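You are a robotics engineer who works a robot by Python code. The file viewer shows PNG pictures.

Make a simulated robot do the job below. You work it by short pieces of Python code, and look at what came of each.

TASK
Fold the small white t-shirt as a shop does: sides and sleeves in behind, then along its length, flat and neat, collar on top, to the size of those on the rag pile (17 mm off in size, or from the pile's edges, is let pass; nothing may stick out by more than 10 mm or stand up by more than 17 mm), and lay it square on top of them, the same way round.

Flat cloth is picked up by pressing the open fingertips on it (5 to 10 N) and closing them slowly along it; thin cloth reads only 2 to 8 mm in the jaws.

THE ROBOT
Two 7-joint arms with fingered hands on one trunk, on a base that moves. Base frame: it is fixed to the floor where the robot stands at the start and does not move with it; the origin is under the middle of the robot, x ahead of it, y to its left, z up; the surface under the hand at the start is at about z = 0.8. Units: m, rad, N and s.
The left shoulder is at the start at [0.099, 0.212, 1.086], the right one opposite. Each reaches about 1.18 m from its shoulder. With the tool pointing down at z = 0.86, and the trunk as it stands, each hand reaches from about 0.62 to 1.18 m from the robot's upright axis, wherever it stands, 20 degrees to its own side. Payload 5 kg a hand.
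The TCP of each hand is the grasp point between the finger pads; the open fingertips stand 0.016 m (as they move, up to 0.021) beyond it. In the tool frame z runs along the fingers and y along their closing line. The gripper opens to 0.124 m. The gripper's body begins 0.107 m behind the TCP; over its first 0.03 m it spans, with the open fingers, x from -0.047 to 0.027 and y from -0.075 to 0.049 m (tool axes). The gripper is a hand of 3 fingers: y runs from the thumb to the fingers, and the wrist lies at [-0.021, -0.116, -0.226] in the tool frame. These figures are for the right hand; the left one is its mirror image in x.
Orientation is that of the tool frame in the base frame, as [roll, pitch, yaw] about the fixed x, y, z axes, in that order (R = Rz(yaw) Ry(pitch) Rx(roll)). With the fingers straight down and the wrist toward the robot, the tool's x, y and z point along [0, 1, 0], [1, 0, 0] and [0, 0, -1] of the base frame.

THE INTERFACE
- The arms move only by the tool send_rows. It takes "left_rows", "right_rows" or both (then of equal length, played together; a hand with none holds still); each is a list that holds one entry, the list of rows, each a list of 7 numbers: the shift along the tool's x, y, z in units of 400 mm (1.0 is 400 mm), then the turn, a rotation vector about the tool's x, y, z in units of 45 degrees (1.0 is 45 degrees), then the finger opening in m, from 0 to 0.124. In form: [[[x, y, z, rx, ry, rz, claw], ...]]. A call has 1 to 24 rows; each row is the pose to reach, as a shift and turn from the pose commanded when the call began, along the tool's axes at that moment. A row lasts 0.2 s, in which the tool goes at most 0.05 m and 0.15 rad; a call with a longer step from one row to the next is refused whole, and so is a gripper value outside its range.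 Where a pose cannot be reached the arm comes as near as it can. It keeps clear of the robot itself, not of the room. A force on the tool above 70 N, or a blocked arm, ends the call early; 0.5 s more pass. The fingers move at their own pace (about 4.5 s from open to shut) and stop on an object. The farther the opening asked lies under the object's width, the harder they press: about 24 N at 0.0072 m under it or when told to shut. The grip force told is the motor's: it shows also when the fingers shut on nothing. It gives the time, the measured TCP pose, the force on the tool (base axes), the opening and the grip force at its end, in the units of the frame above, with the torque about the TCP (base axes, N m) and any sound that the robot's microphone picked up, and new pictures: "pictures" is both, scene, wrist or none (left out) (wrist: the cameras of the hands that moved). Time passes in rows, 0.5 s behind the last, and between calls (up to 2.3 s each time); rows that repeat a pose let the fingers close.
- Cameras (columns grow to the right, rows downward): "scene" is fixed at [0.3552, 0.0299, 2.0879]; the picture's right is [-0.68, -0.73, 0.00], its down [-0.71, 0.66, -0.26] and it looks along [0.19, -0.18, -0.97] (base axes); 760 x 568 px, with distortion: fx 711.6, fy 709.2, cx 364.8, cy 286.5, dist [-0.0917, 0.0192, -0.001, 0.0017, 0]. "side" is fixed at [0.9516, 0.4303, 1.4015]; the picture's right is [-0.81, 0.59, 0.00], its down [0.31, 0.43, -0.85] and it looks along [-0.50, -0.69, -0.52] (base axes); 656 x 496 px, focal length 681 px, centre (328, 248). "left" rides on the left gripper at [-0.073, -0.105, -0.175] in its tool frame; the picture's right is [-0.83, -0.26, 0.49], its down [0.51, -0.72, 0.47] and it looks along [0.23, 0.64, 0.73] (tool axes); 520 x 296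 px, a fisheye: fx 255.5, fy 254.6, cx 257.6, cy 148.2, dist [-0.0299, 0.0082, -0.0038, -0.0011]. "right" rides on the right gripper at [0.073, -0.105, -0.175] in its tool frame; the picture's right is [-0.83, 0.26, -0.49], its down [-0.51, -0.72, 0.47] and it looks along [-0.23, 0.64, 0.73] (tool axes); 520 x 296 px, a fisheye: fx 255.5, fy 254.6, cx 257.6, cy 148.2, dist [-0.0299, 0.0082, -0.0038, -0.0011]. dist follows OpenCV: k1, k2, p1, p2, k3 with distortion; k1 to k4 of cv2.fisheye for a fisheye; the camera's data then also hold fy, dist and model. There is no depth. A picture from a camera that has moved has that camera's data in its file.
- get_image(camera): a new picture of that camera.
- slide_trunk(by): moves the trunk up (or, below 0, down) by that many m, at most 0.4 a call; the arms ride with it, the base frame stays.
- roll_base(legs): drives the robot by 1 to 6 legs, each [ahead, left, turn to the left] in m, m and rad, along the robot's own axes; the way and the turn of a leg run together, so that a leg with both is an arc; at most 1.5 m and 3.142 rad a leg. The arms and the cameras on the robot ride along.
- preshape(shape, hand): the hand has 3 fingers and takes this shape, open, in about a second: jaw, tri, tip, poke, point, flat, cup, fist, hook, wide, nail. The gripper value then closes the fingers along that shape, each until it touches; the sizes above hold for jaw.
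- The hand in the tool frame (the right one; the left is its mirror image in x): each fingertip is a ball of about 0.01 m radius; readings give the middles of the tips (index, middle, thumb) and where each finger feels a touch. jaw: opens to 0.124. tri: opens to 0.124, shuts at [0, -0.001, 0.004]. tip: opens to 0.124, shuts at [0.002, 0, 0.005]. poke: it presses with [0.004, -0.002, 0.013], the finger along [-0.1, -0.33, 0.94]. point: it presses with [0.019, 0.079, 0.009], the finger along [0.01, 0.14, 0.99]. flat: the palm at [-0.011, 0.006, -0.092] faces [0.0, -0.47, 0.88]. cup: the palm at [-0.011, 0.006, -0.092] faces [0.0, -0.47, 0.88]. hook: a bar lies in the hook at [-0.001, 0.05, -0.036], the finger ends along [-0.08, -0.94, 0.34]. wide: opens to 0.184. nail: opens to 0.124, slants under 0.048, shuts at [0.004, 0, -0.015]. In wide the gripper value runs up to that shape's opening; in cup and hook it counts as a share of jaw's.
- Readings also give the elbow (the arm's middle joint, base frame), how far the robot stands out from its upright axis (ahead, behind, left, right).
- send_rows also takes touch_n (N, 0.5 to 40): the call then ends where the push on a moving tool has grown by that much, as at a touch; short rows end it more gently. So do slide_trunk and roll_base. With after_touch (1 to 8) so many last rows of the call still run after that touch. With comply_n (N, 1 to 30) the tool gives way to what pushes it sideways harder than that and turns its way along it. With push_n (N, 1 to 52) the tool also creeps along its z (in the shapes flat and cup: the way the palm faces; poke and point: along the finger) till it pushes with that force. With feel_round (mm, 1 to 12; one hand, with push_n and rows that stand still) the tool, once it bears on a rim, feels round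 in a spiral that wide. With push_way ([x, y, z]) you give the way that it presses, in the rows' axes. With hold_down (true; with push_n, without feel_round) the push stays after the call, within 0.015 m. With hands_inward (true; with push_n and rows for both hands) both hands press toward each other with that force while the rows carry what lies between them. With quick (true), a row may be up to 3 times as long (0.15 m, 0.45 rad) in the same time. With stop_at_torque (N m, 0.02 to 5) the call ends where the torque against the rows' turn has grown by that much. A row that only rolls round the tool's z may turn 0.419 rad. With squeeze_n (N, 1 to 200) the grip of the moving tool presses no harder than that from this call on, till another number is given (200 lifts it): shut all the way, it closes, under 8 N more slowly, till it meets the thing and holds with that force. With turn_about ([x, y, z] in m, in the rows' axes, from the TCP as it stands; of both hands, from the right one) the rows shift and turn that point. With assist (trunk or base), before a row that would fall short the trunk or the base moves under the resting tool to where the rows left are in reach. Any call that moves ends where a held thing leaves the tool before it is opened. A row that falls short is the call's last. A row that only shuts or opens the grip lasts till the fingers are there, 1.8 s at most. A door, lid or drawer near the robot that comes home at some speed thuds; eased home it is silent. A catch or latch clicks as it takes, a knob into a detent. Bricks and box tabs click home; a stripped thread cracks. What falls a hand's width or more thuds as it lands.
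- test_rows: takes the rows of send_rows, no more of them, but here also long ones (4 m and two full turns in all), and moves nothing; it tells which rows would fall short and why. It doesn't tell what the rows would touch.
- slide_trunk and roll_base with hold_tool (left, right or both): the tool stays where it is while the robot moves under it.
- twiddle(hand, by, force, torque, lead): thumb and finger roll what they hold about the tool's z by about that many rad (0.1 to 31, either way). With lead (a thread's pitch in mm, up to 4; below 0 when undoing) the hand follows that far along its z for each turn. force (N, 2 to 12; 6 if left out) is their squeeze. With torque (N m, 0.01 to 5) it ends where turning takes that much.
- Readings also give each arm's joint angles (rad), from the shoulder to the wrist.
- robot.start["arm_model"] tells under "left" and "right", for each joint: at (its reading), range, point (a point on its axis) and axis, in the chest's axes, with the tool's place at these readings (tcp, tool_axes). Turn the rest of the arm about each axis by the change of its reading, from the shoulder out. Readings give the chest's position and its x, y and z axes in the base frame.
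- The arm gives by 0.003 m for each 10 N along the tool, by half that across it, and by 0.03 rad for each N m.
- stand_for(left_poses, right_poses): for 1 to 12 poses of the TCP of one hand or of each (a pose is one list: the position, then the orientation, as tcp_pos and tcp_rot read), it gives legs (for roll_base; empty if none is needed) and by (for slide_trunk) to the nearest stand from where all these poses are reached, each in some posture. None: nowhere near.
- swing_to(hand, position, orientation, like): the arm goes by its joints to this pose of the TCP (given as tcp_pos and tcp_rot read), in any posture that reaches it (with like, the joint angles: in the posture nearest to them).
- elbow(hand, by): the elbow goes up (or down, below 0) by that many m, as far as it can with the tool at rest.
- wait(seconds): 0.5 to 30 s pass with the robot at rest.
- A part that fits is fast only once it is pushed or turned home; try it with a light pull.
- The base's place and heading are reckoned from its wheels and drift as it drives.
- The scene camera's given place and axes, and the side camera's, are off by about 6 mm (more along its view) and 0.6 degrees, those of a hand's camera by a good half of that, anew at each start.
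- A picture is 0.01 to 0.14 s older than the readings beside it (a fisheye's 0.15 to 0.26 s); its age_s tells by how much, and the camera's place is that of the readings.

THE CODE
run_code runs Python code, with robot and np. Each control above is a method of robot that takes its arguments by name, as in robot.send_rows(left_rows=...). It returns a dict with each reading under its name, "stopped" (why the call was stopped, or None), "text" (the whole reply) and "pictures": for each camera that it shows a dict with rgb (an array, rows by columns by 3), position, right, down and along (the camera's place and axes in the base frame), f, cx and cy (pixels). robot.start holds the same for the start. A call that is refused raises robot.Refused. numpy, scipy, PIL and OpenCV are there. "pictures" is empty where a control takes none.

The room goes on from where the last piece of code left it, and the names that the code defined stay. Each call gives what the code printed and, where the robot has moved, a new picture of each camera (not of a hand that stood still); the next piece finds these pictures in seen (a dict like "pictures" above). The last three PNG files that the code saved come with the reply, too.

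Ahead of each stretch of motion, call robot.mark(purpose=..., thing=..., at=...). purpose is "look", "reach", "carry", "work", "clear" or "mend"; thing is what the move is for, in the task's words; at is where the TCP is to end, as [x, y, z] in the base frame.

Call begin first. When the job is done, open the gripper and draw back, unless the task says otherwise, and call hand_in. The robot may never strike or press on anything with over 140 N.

Request:
begin()

```text
The code runs in /workdir/runs/start0.
t: 0.0
left_tcp_pos: [0.668, 0.1828, 1.0268]
left_tcp_rot: [-3.138, -0.002, 1.578]
left_force: [0.0, 0.0, 0.0]
left_torque: [0.0, 0.0, 0.0]
left_opening: 0.1237
left_finger_force: 0.2
left_shape: jaw
left_fingertips: [[-0.0089, 0.0711, 0.0042], [0.0156, 0.0719, 0.0054], [0.0011, -0.0723, 0.0023]]
left_joint angles: [1.772, 0.735, -0.607, 2.197, 0.988, -2.018, 0.955]
left_elbow: [0.446, 0.5172, 0.9589]
right_tcp_pos: [0.5874, -0.3777, 1.1238]
right_tcp_rot: [3.138, 0.002, 1.564]
right_force: [0.0, 0.0, 0.0]
right_torque: [0.0, 0.0, 0.0]
right_opening: 0.1237
right_finger_force: 0.2
right_shape: jaw
right_fingertips: [[0.0091, 0.0714, 0.0039], [-0.0159, 0.0722, 0.0042], [0.0, -0.0713, 0.0017]]
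right_joint angles: [0.702, 1.927, 0.382, 2.175, 1.693, -1.225, 0.754]
right_elbow: [0.1199, -0.6558, 1.2669]
trunk travel left (down, up): [-0.275, 0.289]
robot x, y, heading: [0.0011, -0.0023, -0.001]
stands out: [0.76, 0.3, 0.61, 0.75]
chest position: [0.0828, -0.0, 1.0979]
chest axes: [[0.8073, 0.0, -0.5901], [0.0, 1.0, 0.0], [0.5901, 0.0, 0.8073]]
at 0 s; pictures: scene, right, left, side
```

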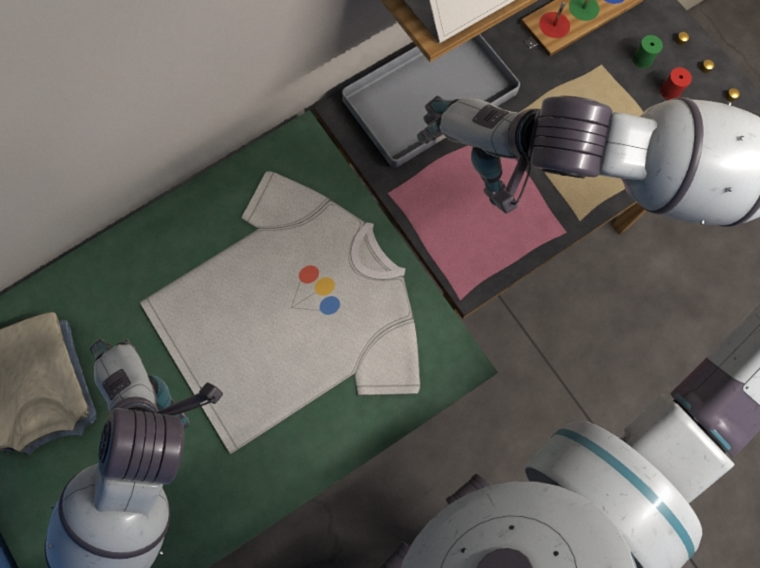

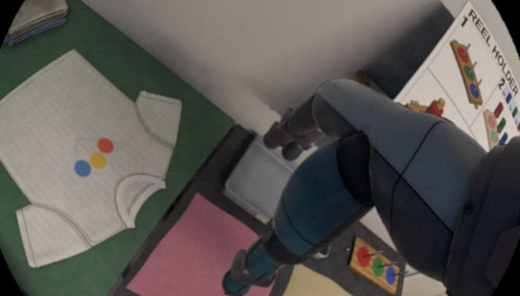

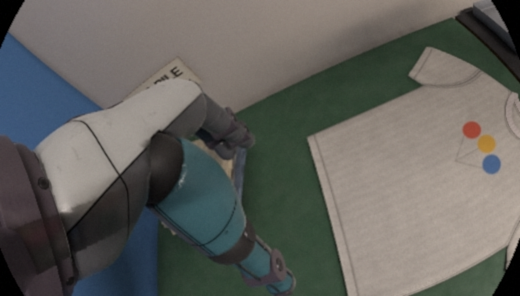

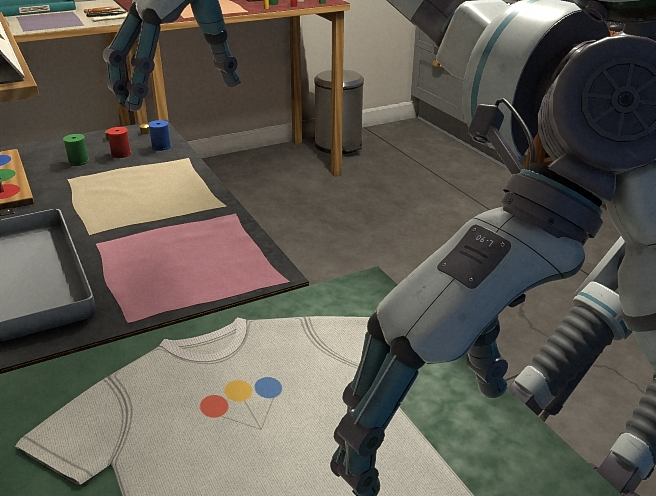

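```python
import numpy as np, cv2
from PIL import Image
print(robot.start.keys())
for k,v in robot.start.items():
    if k not in('pictures','text'): print(k, v)
P=robot.start['pictures']
for k,v in P.items():
    print(k,{a:(b if a!='rgb' else b.shape) for a,b in v.items()})
def up(img,s,name,box=None):
    if box: img=img[box[1]:box[3],box[0]:box[2]]
    Image.fromarray(cv2.resize(img,None,fx=s,fy=s,interpolation=cv2.INTER_CUBIC)).save(name)
up(P['scene']['rgb'],2,'a.png')
up(P['scene']['rgb'],5,'b.png',(0,280,200,500))
up(P['left']['rgb'],3,'c.png')
```

```text
dict_keys(['stopped', 'text', 't', 'left_tcp_pos', 'left_tcp_rot', 'left_force', 'left_torque', 'left_opening', 'left_finger_force', 'left_shape', 'left_fingertips', 'left_joint angles', 'left_elbow', 'right_tcp_pos', 'right_tcp_rot', 'right_force', 'right_torque', 'right_opening', 'right_finger_force', 'right_shape', 'right_fingertips', 'right_joint angles', 'right_elbow', 'trunk travel left (down, up)', 'robot x, y, heading', 'stands out', 'chest position', 'chest axes', 'pictures', 'arm_model'])
stopped None
t 0.0
left_tcp_pos [0.668, 0.1828, 1.0268]
left_tcp_rot [-3.138, -0.002, 1.578]
left_force [0.0, 0.0, 0.0]
left_torque [0.0, 0.0, 0.0]
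left_opening 0.1237
left_finger_force 0.2
left_shape jaw
left_fingertips [[-0.0089, 0.0711, 0.0042], [0.0156, 0.0719, 0.0054], [0.0011, -0.0723, 0.0023]]
left_joint angles [1.772, 0.735, -0.607, 2.197, 0.988, -2.018, 0.955]
left_elbow [0.446, 0.5172, 0.9589]
right_tcp_pos [0.5874, -0.3777, 1.1238]
right_tcp_rot [3.138, 0.002, 1.564]
right_force [0.0, 0.0, 0.0]
right_torque [0.0, 0.0, 0.0]
right_opening 0.1237
right_finger_force 0.2
right_shape jaw
right_fingertips [[0.0091, 0.0714, 0.0039], [-0.0159, 0.0722, 0.0042], [0.0, -0.0713, 0.0017]]
right_joint angles [0.702, 1.927, 0.382, 2.175, 1.693, -1.225, 0.754]
right_elbow [0.1199, -0.6558, 1.2669]
trunk travel left (down, up) [-0.275, 0.289]
robot x, y, heading [0.0011, -0.0023, -0.001]
stands out [0.76, 0.3, 0.61, 0.75]
chest position [0.0828, -0.0, 1.0979]
chest axes [[0.8073, 0.0, -0.5901], [0.0, 1.0, 0.0], [0.5901, 0.0, 0.8073]]
arm_model {'left': {'at': [1.77186, 0.73496, -0.60703, 2.19702, 0.98821, -2.01708, 0.95435], 'range': [[-1.15192, 2.96706], [-0.40143, 2.56563], [-2.56563, 2.56563], [0.03491, 2.51327], [-2.86234, 2.86234], [-2.00713, 2.00713], [-3.00197, 3.00197]], 'point': [[0.02, 0.1279, 0.0], [0.02, 0.2117, 0.0], [0.1243, 0.308, 0.0213], [0.3753, 0.5173, 0.1025], [0.3648, 0.4239, 0.214], [0.2882, 0.2029, 0.4023], [0.3408, 0.2032, 0.3862]], 'axis': [[0.0, -1.0, 0.0], [-0.1997, 0.0, 0.9798], [-0.7269, -0.6706, -0.1482], [0.6536, -0.6093, -0.449], [0.2553, 0.736, -0.6271], [-0.2354, -0.5817, -0.7786], [-0.9561, -0.0053, 0.293]], 'slides': [False, False, False, False, False, False, False], 'tcp': [0.5145, 0.1827, 0.2878], 'tool_axes': [[-0.0063, 1.0, -0.0027], [0.8094, 0.0067, 0.5873], [0.5873, 0.0015, -0.8094]]}, 'right': {'at': [0.70215, 1.92632, 0.38205, 2.17555, 1.69297, -1.22574, 0.75468], 'range': [[-1.15192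, 2.96706], [-0.40143, 2.56563], [-2.56563, 2.56563], [0.03491, 2.51327], [-2.86234, 2.86234], [-2.00713, 2.00713], [-3.00197, 3.00197]], 'point': [[0.02, -0.128, 0.0], [0.02, -0.2117, 0.0], [-0.0123, -0.3463, 0.0381], [-0.0702, -0.6556, 0.1582], [0.0072, -0.5902, 0.2631], [0.1648, -0.3981, 0.4317], [0.2175, -0.3984, 0.4159]], 'axis': [[0.0, -1.0, 0.0], [-0.7635, 0.0, -0.6459], [-0.2248, -0.9375, 0.2657], [-0.8465, 0.323, 0.4233], [0.5249, 0.6398, 0.5615], [0.192, -0.7316, 0.6542], [0.9579, -0.0052, -0.287]], 'slides': [False, False, False, False, False, False, False], 'tcp': [0.3918, -0.3779, 0.3187], 'tool_axes': [[0.0063, 1.0, 0.0028], [0.8057, -0.0067, 0.5924], [0.5924, -0.0015, -0.8057]]}}
scene {'position': array([0.3552, 0.0299, 2.0879]), 'right': array([-0.6799, -0.7333,  0.    ]), 'down': array([-0.7083,  0.6567, -0.2591]), 'along': array([ 0.19  , -0.1761, -0.9659]), 'f': 711.6, 'cx': 364.8, 'cy': 286.5, 'fy': 709.2, 'dist': array([-0.0917,  0.0192, -0.001 ,  0.0017,  0.    ]), 'model': 'radial', 'age_s': 0.018, 'rgb': (568, 760, 3)}
right {'position': array([ 0.4831, -0.3025,  1.2979]), 'right': array([ 0.2552, -0.8305,  0.4949]), 'down': array([-0.7239, -0.5035, -0.4717]), 'along': array([ 0.6411, -0.2379, -0.7297]), 'f': 255.5, 'cx': 257.6, 'cy': 148.2, 'fy': 254.6, 'dist': array([-0.0299,  0.0082, -0.0038, -0.0011]), 'model': 'fisheye', 'age_s': 0.238, 'rgb': (296, 520, 3)}
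left {'position': array([0.564 , 0.1086, 1.2017]), 'right': array([-0.258 , -0.8318, -0.4915]), 'down': array([-0.727 ,  0.5022, -0.4683]), 'along': array([ 0.6363,  0.2365, -0.7342]), 'f': 255.5, 'cx': 257.6, 'cy': 148.2, 'fy': 254.6, 'dist': array([-0.0299,  0.0082, -0.0038, -0.0011]), 'model': 'fisheye', 'age_s': 0.224, 'rgb': (296, 520, 3)}
side {'position': array([0.9516, 0.4303, 1.4015]), 'right': array([-0.8103,  0.586 ,  0.    ]), 'down': array([ 0.3075,  0.4251, -0.8513]), 'along': array([-0.4989, -0.6898, -0.5246]), 'f': 681.4, 'cx': 328.0, 'cy': 248.0, 'age_s': 0.035, 'rgb': (496, 656, 3)}
at 0 s; pictures: a.png, b.png, c.png
```

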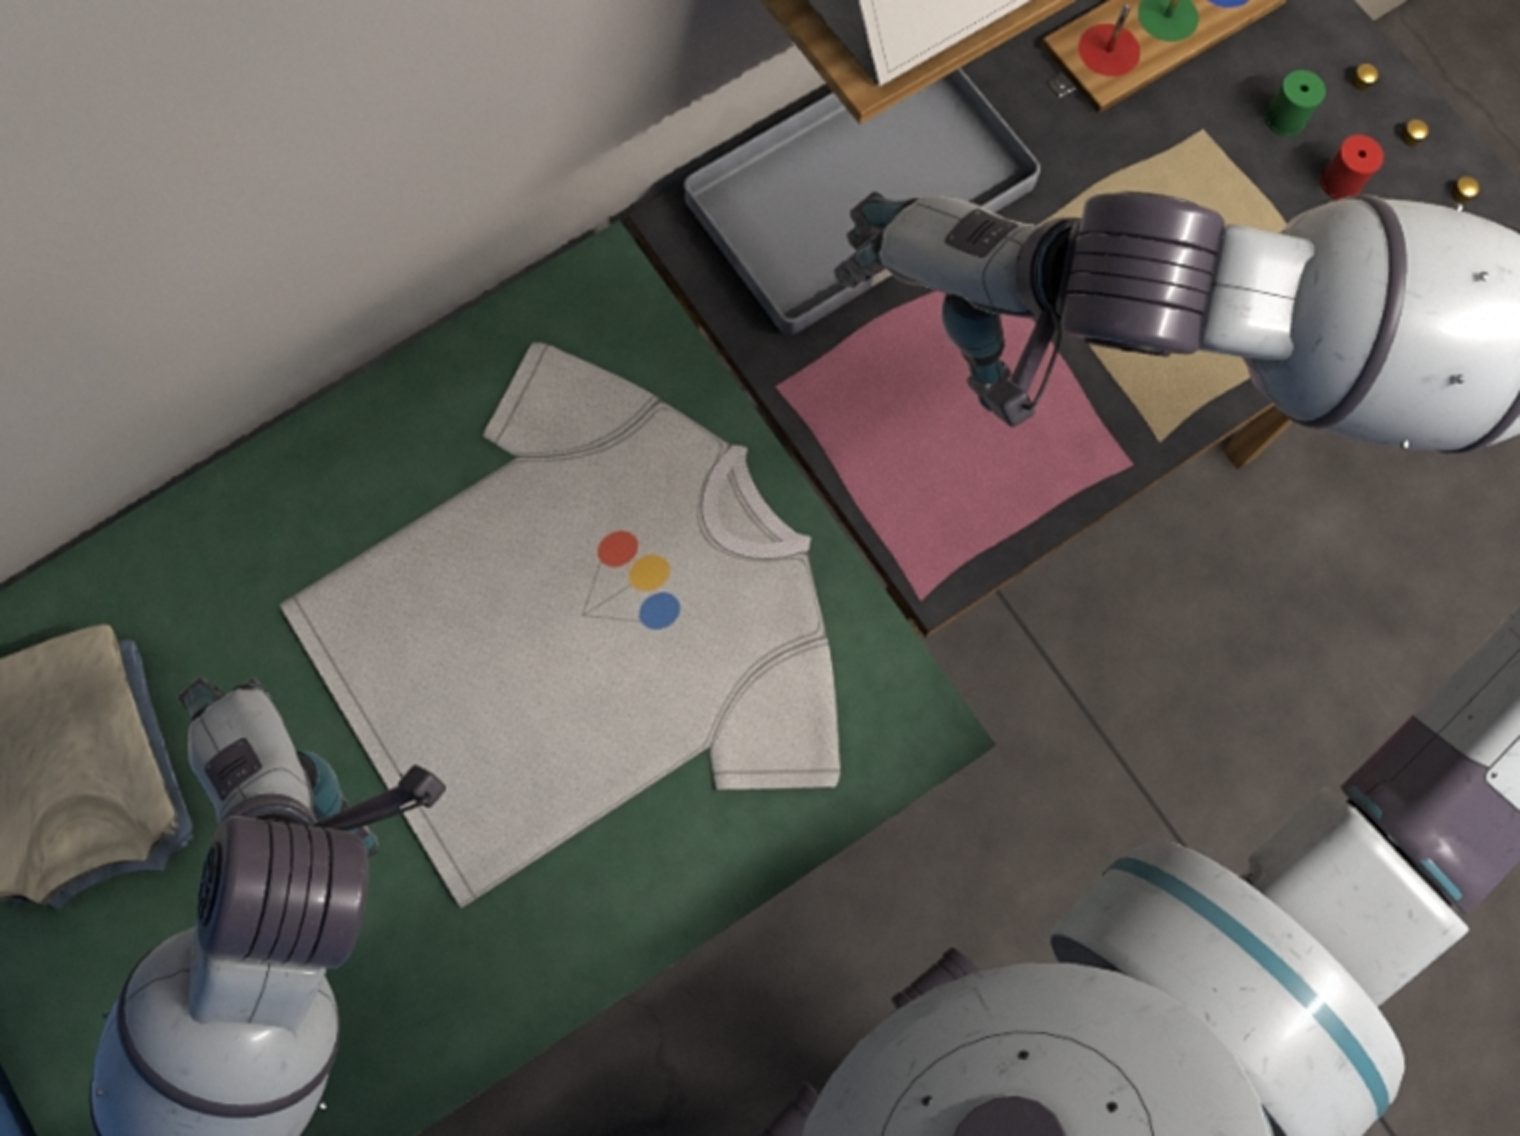

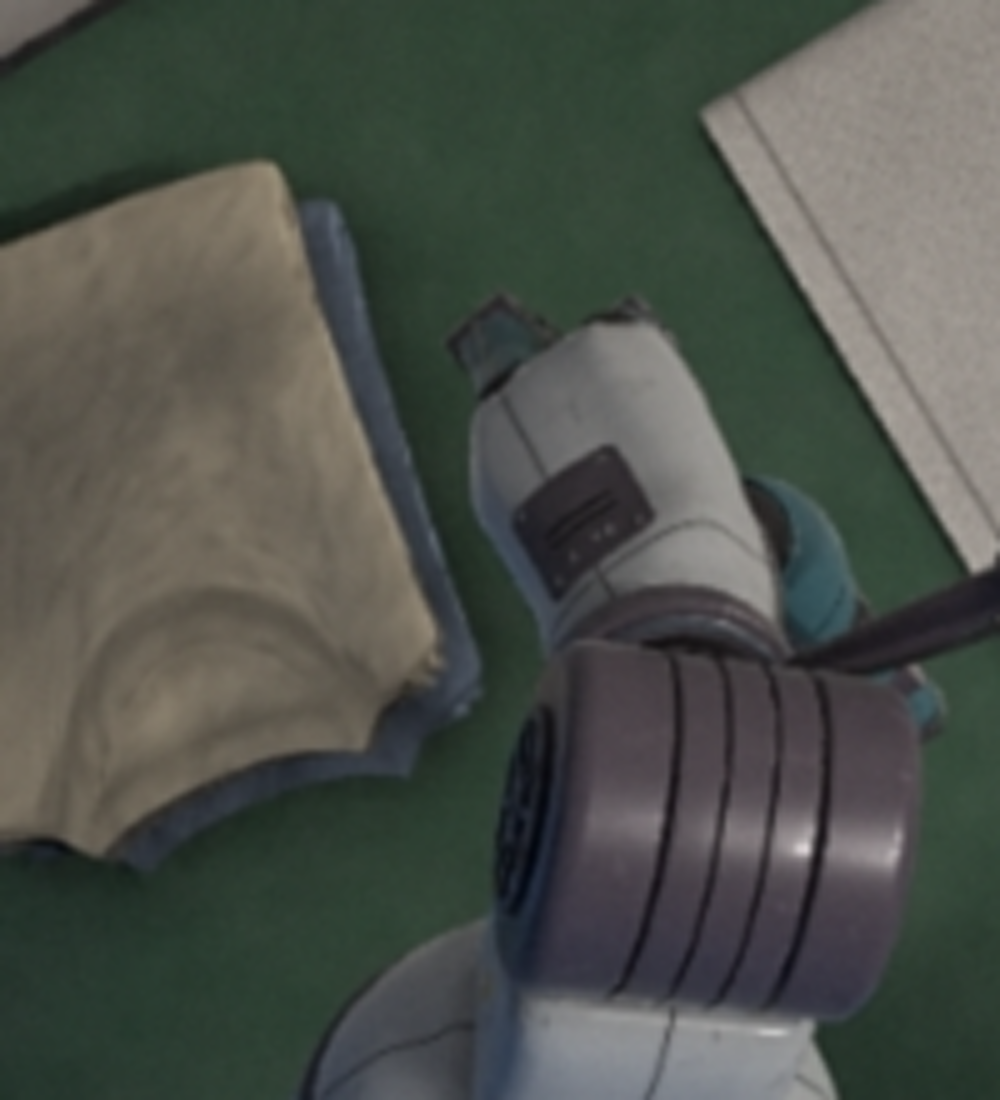

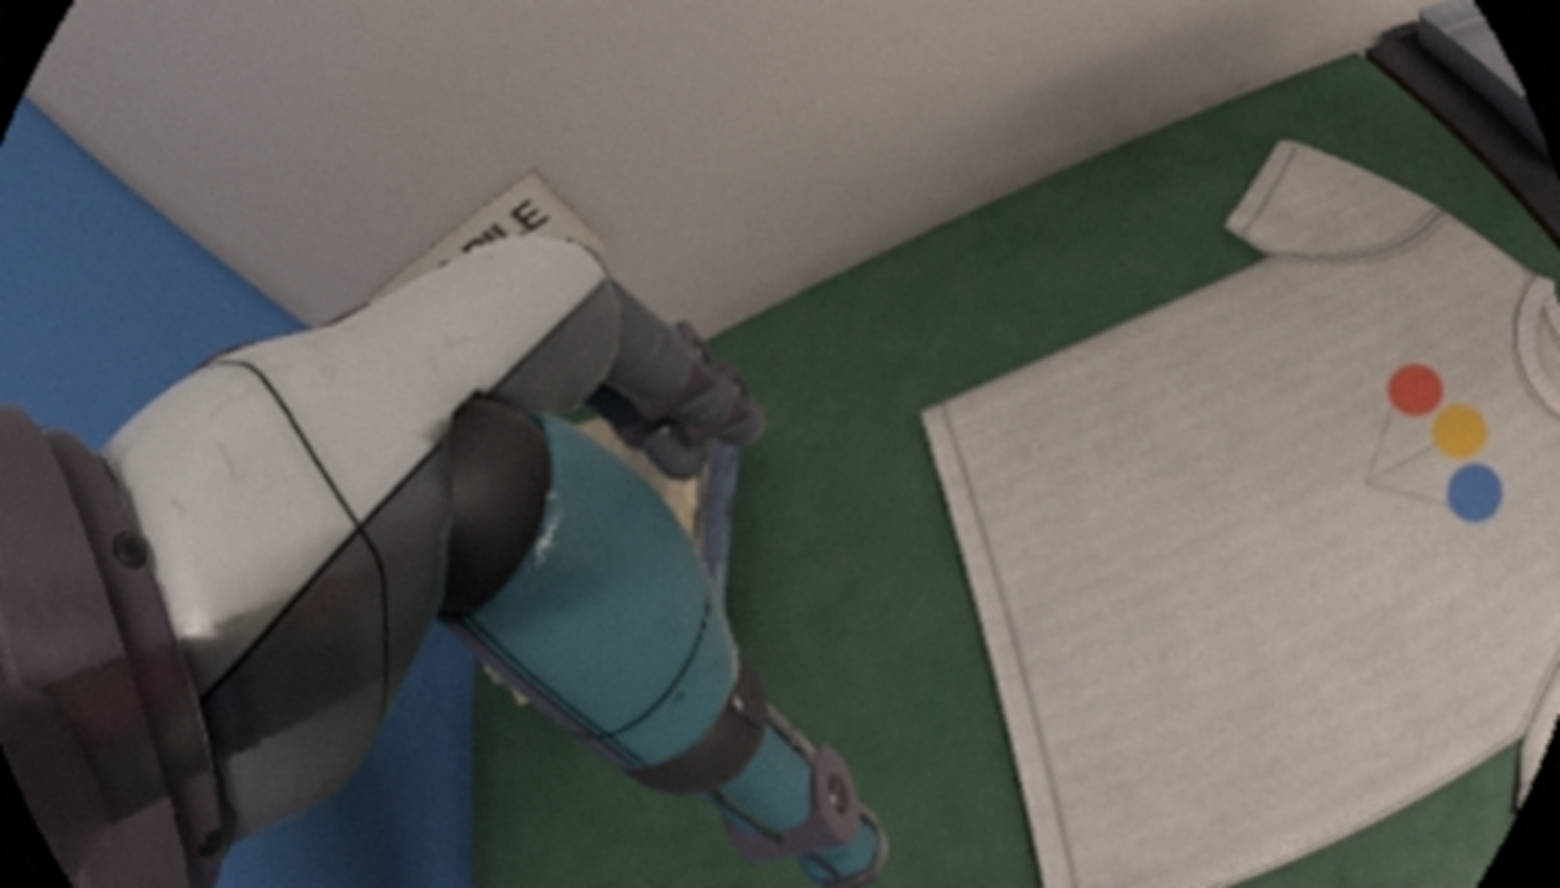

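```python
def proj(c,X):
    X=np.atleast_2d(np.array(X,float))-c['position']
    x=X@c['right']; y=X@c['down']; z=X@c['along']
    fx=c['f']; fy=c.get('fy',fx); m=c.get('model')
    if m=='fisheye':
        r=np.hypot(x,y)+1e-12; th=np.arctan2(r,z); k=c['dist']
        td=th*(1+k[0]*th**2+k[1]*th**4+k[2]*th**6+k[3]*th**8)
        a=x/r*td; b=y/r*td
        bad=th>1.25
        a=np.where(bad,-99,a)
    else:
        a=x/z; b=y/z
        if m=='radial':
            k1,k2,p1,p2,k3=c['dist']; r2=a*a+b*b; s=1+k1*r2+k2*r2**2+k3*r2**3
            a,b=a*s+2*p1*a*b+p2*(r2+2*a*a), b*s+p1*(r2+2*b*b)+2*p2*a*b
    return np.stack([fx*a+c['cx'],fy*b+c['cy']],-1)
def ray(c,uv):
    fx=c['f']; fy=c.get('fy',fx); m=c.get('model')
    K=np.array([[fx,0,c['cx']],[0,fy,c['cy']],[0,0,1.]])
    p=np.array(uv,float).reshape(1,1,2)
    if m=='fisheye': a,b=cv2.fisheye.undistortPoints(p,K,np.array(c['dist'],float)).ravel()
    elif m=='radial': a,b=cv2.undistortPoints(p,K,np.array(c['dist'],float)).ravel()
    else: a,b=(uv[0]-c['cx'])/fx,(uv[1]-c['cy'])/fy
    d=a*c['right']+b*c['down']+c['along']; return d/np.linalg.norm(d)
def onz(c,uv,z):
    d=ray(c,uv); return c['position']+d*(z-c['position'][2])/d[2]
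def tri(obs):
    A=np.zeros((3,3));b=np.zeros(3)
    for c,uv in obs:
        d=ray(c,uv);M=np.eye(3)-np.outer(d,d);A+=M;b+=M@c['position']
    X=np.linalg.solve(A,b)
    return X,[np.round(proj(c,X)[0]-uv,1) for c,uv in obs]
def blob(c,uv,r=18):
    im=c['rgb'].astype(float); u,v=int(uv[0]),int(uv[1])
    col=im[v-1:v+2,u-1:u+2].mean((0,1)); sub=im[v-r:v+r+1,u-r:u+r+1]
    m=(np.linalg.norm(sub-col,axis=2)<45).astype(np.uint8)
    n,l=cv2.connectedComponents(m); ys,xs=np.nonzero(l==l[r,r])
    return np.array([xs.mean()+u-r,ys.mean()+v-r])
B={'red':{'scene':(308,274),'side':(214,406),'left':(471,130),'right':(105,146)},
'yel':{'scene':(324,286),'side':(238,391),'left':(486,144),'right':(98,160)},
'blu':{'scene':(329,305),'side':(268,388),'left':(491,164),'right':(82,168)}}
np.set_printoptions(precision=4,suppress=True)
for k,o in B.items():
    ob=[(P[c],blob(P[c],uv)) for c,uv in o.items()]
    print(k,tri(ob))
    for c,uv in ob: print('   ',onz(c,uv,0.8))
def top(c,z,xr=(0.25,1.0),yr=(-0.45,0.7),s=1200,grid=True,step=0.05):
    xs=np.arange(xr[1],xr[0],-1/s); ys=np.arange(yr[1],yr[0],-1/s)
    Y,X=np.meshgrid(ys,xs); pts=np.stack([X.ravel(),Y.ravel(),np.full(X.size,z)],-1)
    uv=proj(c,pts).astype(np.float32).reshape(X.shape+(2,))
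    im=cv2.remap(c['rgb'],uv[...,0],uv[...,1],cv2.INTER_CUBIC)
    if grid:
        ov=im.copy()
        for x in np.arange(np.ceil(xr[0]/step)*step,xr[1],step):
            r=int(round((xr[1]-x)*s)); cv2.line(ov,(0,r),(im.shape[1],r),(255,255,0),1); cv2.putText(im,'%.2f'%x,(0,r-2),0,0.45,(255,255,0),1);cv2.putText(ov,'%.2f'%x,(0,r-2),0,0.45,(255,255,0),1)
        for y in np.arange(np.ceil(yr[0]/step)*step,yr[1],step):
            r=int(round((yr[1]-y)*s)); cv2.line(ov,(r,0),(r,im.shape[0]),(255,255,0),1); cv2.putText(im,'%.2f'%y,(r+2,12),0,0.45,(255,255,0),1);cv2.putText(ov,'%.2f'%y,(r+2,12),0,0.45,(255,255,0),1)
        im=cv2.addWeighted(im,0.75,ov,0.25,0)
    return im
def sv(im,n): Image.fromarray(im).save(n)
sv(top(P['scene'],0.8),'a.png'); sv(top(P['right'],0.8),'b.png'); sv(top(P['left'],0.8),'c.png')
```

```text
red (array([ 0.7032, -0.1441,  0.7958]), [array([-1.2, -1.1]), array([4.3, 0.8]), array([-0.6, -3. ]), array([-0.2,  2. ])])
    [ 0.6988 -0.1437  0.8   ]
    [ 0.7085 -0.1444  0.8   ]
    [ 0.6966 -0.1384  0.8   ]
    [ 0.7056 -0.1432  0.8   ]
yel (array([ 0.6656, -0.1501,  0.7963]), [array([-1.4, -1.2]), array([4.5, 0.5]), array([-0.7, -3.1]), array([-0.1,  2.2])])
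    [ 0.6612 -0.15    0.8   ]
    [ 0.6715 -0.1507  0.8   ]
    [ 0.6594 -0.1447  0.8   ]
    [ 0.6685 -0.1487  0.8   ]
blu (array([ 0.631 , -0.1324,  0.7963]), [array([-1.2, -1.1]), array([5.1, 0.5]), array([-0.7, -3.5]), array([0.1, 2. ])])
    [ 0.6271 -0.132   0.8   ]
    [ 0.6376 -0.1336  0.8   ]
    [ 0.6248 -0.1273  0.8   ]
    [ 0.6335 -0.131   0.8   ]
at 0 s; pictures: a.png, b.png, c.png
```

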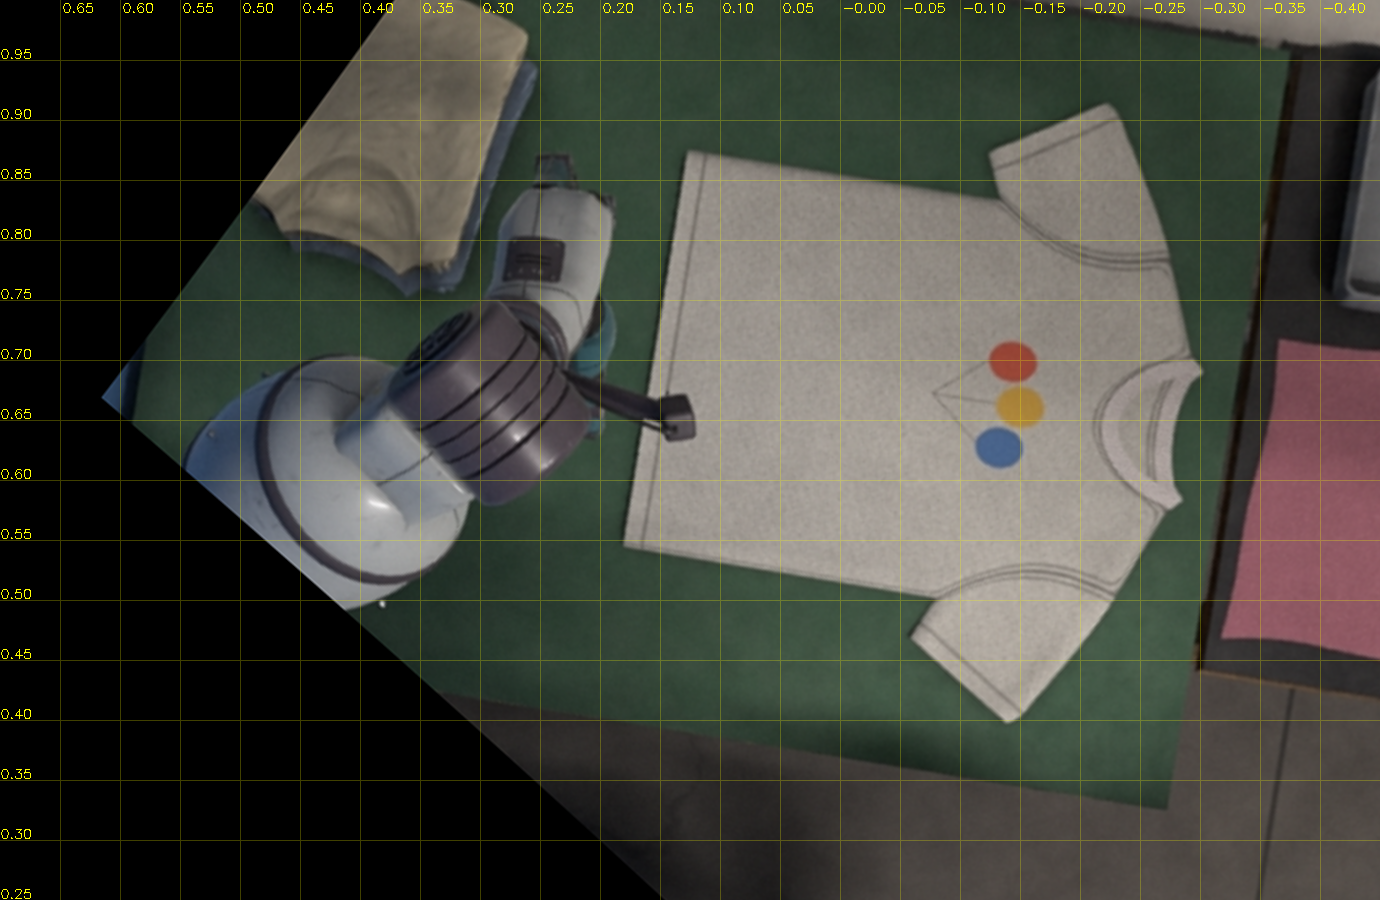

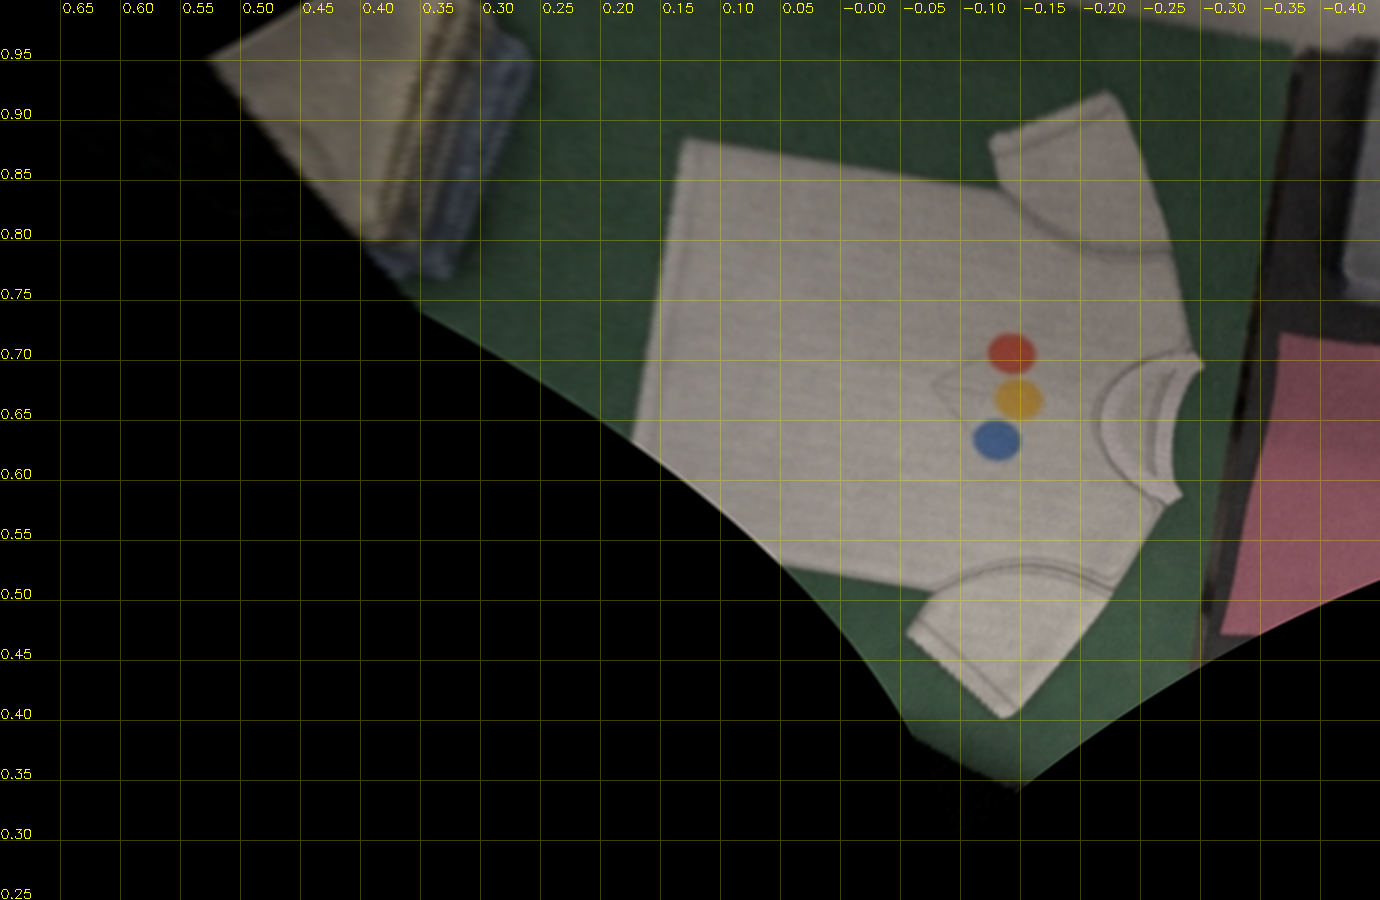

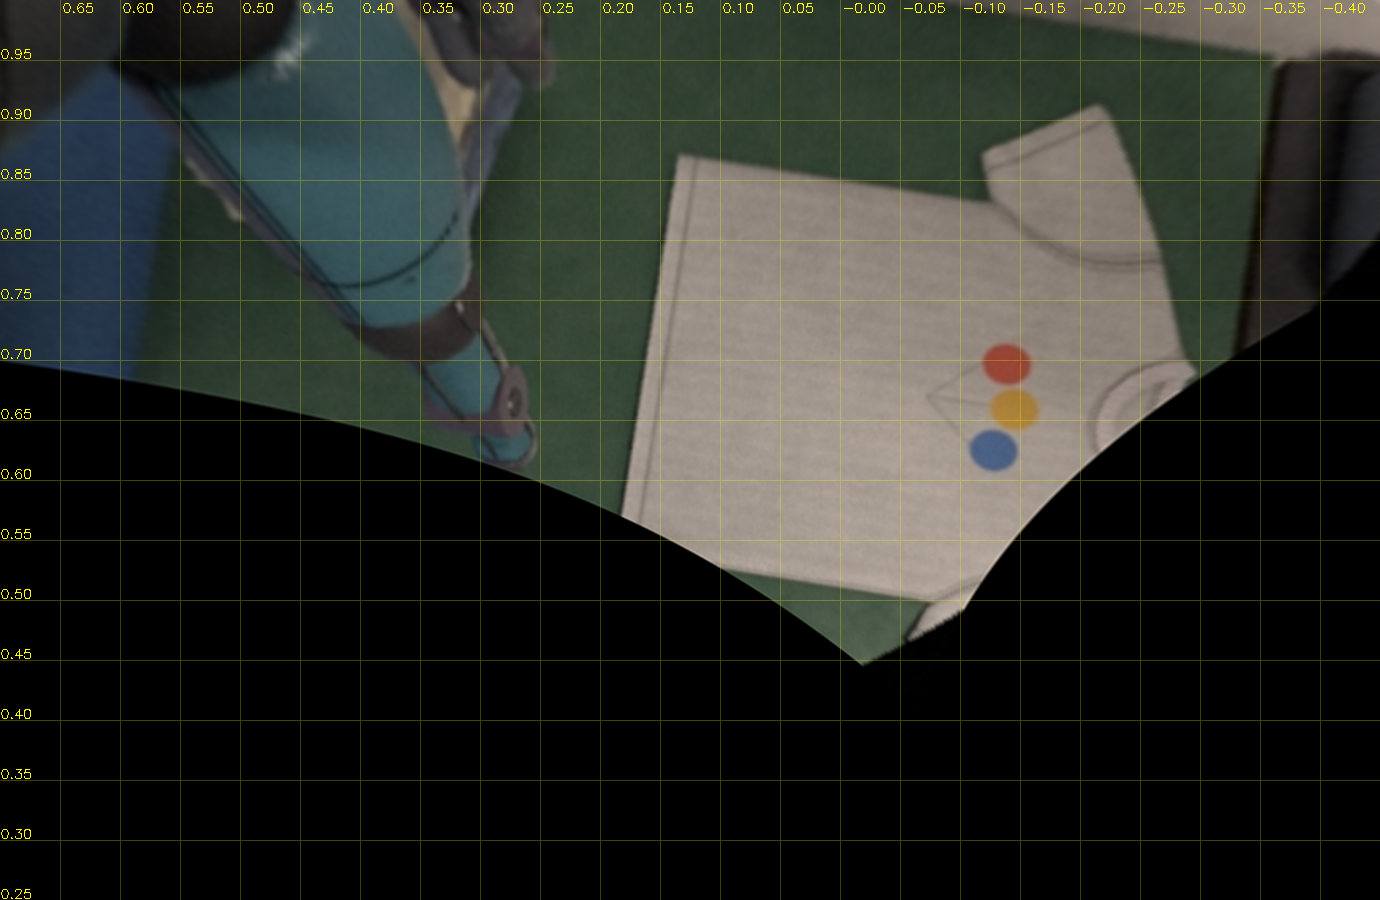

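```python
def avg(cam,n=6):
    ims=[robot.get_image(camera=cam)['pictures'][cam] for i in range(n)]
    c=dict(ims[-1]); c['rgb']=np.mean([i['rgb'].astype(float) for i in ims],0).round().astype(np.uint8); return c
r=robot.get_image(camera='right'); print({k:v for k,v in r.items() if k!='pictures'})
A0={c:avg(c) for c in ['scene','right','left','side']}
def gain(im,g): return np.clip(im.astype(float)*g,0,255).astype(np.uint8)
up(gain(A0['right']['rgb'],1.8),10,'a.png',(0,0,110,80))
up(gain(A0['scene']['rgb'],1.5),7,'b.png',(0,300,130,470))
up(A0['side']['rgb'],3,'c.png',(0,280,480,496))
```

```text
{'stopped': None, 'text': 'taken', 'taken': ''}
at 0 s; pictures: a.png, b.png, c.png
```

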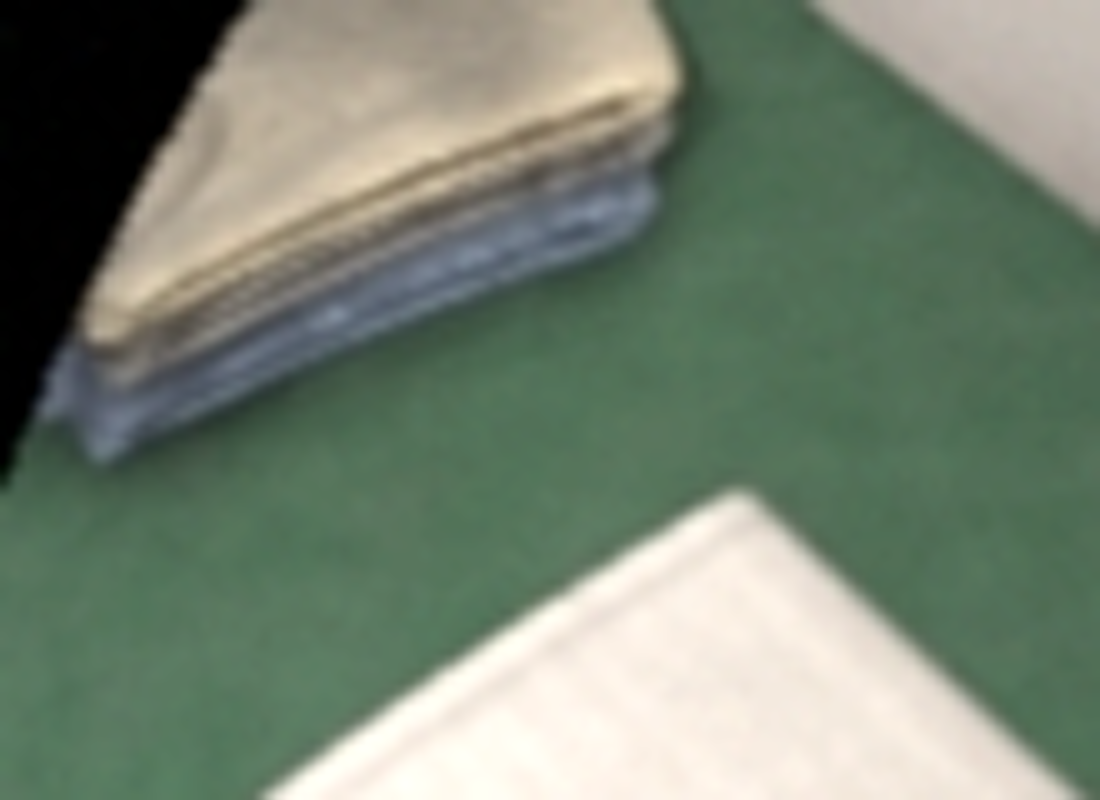

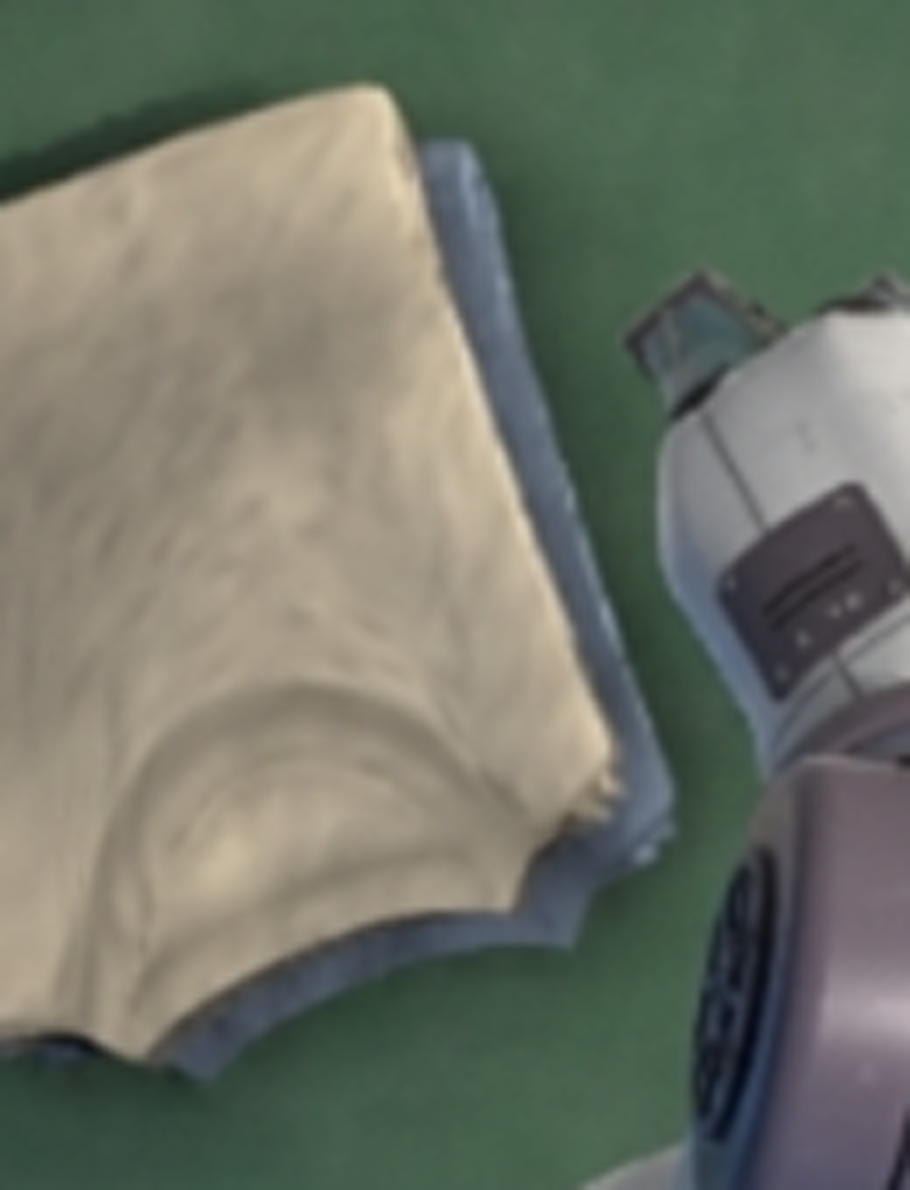

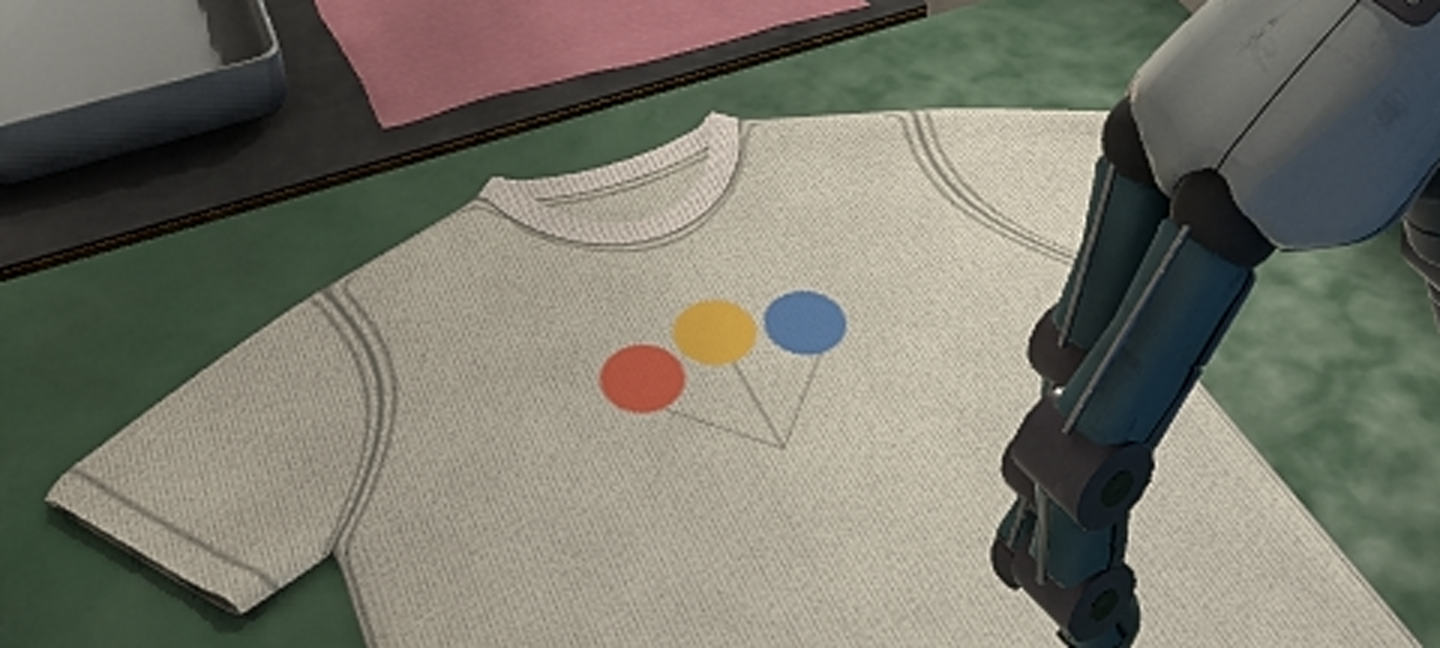

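```python
import time
S,Rc,Lc=A0['scene'],A0['right'],A0['left']
for n,(a,b) in {'beige far R':((54,313),(66,7.5)),'beige near R':((87,409),(9.5,32)),'blue far R':((67,321),(64,19)),'blue near R':((95.5,417),(10.5,44))}.items():
    print(n,tri([(S,a),(Rc,b)]))
zt=0.797
pts={'hemFar':(140.5,302.5),'hemNear':(231,453),'pitFar':(257,229),'pitNear':(355.5,372),'cuffFarLow':(242,217.5),'cuffFarTop':(268.5,171),'cuffNearLow':(357.5,394),'cuffNearTop':(419.5,392.5),'shFar':(329.5,200),'shNear':(413,318),'colFar':(372.5,223.5),'colNear':(404.5,268),'neckFar':(364,222),'neckNear':(404,276.5)}
W={k:onz(S,v,zt)[:2] for k,v in pts.items()}
hm=(W['hemFar']+W['hemNear'])/2; cm=(W['colFar']+W['colNear'])/2
u=(cm-hm)/np.linalg.norm(cm-hm); v=np.array([-u[1],u[0]])
print(hm,u,v,np.degrees(np.arctan2(u[1],u[0])))
for k,p in W.items(): print(k,p,np.array([(p-hm)@u,(p-hm)@v]))
for z in (0.82,0.845):
    print(z,[ (n,onz(S,p,z)[:2]) for n,p in {'bFarR':(55,312.5),'bNearR':(88,410),'bColR':(73,430),'bColL':(21,451.5),'bFarEdge':(0,329),'bShL':(0,448),'uFarR':(67.5,320.5),'uNearR':(96,417),'uColR':(81.5,435),'uColL':(29.5,454)}.items()])
sv(top(S,0.845,(0.7,1.05),(0.2,0.55),2800,step=0.025),'a.png')
```

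```text
beige far R (array([0.9463, 0.2496, 0.8589]), [array([-0.6, -2.4]), array([-1.3,  0.7])])
beige near R (array([0.7662, 0.311 , 0.8573]), [array([-0.6, -1.2]), array([-0.6,  0.5])])
blue far R (array([0.9361, 0.2465, 0.8219]), [array([-0.9, -3. ]), array([-1.6,  0.9])])
blue near R (array([0.7636, 0.3186, 0.8091]), [array([-1.5, -2.8]), array([-1.4,  1.2])])
[0.7095 0.1528] [-0.158  -0.9874] [ 0.9874 -0.158 ] -99.09081760324821
hemFar [0.8738 0.1263] [0.0002 0.1664]
hemNear [0.5452 0.1793] [-0.0002 -0.1664]
pitFar [ 0.8347 -0.1313] [0.2608 0.1685]
pitNear [ 0.502  -0.0829] [ 0.2656 -0.1677]
cuffFarLow [ 0.8726 -0.1253] [0.2489 0.205 ]
cuffFarTop [ 0.9119 -0.227 ] [0.343  0.2598]
cuffNearLow [ 0.47   -0.0584] [ 0.2464 -0.2032]
cuffNearTop [ 0.3956 -0.1425] [ 0.3412 -0.2633]
shFar [ 0.784  -0.2739] [0.4096 0.1409]
shNear [ 0.5037 -0.2298] [ 0.4103 -0.1428]
colFar [ 0.6914 -0.302 ] [0.4519 0.054 ]
colNear [ 0.5847 -0.2852] [ 0.4523 -0.054 ]
neckFar [ 0.7048 -0.2921] [0.44   0.0657]
neckNear [ 0.5732 -0.273 ] [ 0.442  -0.0673]
0.82 [('bFarR', array([0.96  , 0.2564])), ('bNearR', array([0.7735, 0.3197])), ('bColR', array([0.7637, 0.3622])), ('bColL', array([0.7975, 0.4571])), ('bFarEdge', array([1.0066, 0.3539])), ('bShL', array([0.8286, 0.4828])), ('uFarR', array([0.9314, 0.2478])), ('uNearR', array([0.7537, 0.3165])), ('uColR', array([0.7462, 0.356 ])), ('uColL', array([0.7835, 0.4479]))]
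0.845 [('bFarR', array([0.948 , 0.2519])), ('bNearR', array([0.7653, 0.314 ])), ('bColR', array([0.7557, 0.3556])), ('bColL', array([0.7888, 0.4487])), ('bFarEdge', array([0.9938, 0.3475])), ('bShL', array([0.8192, 0.4738])), ('uFarR', array([0.92  , 0.2435])), ('uNearR', array([0.7459, 0.3109])), ('uColR', array([0.7385, 0.3495])), ('uColL', array([0.775 , 0.4397]))]
at 0 s; pictures: a.png
```

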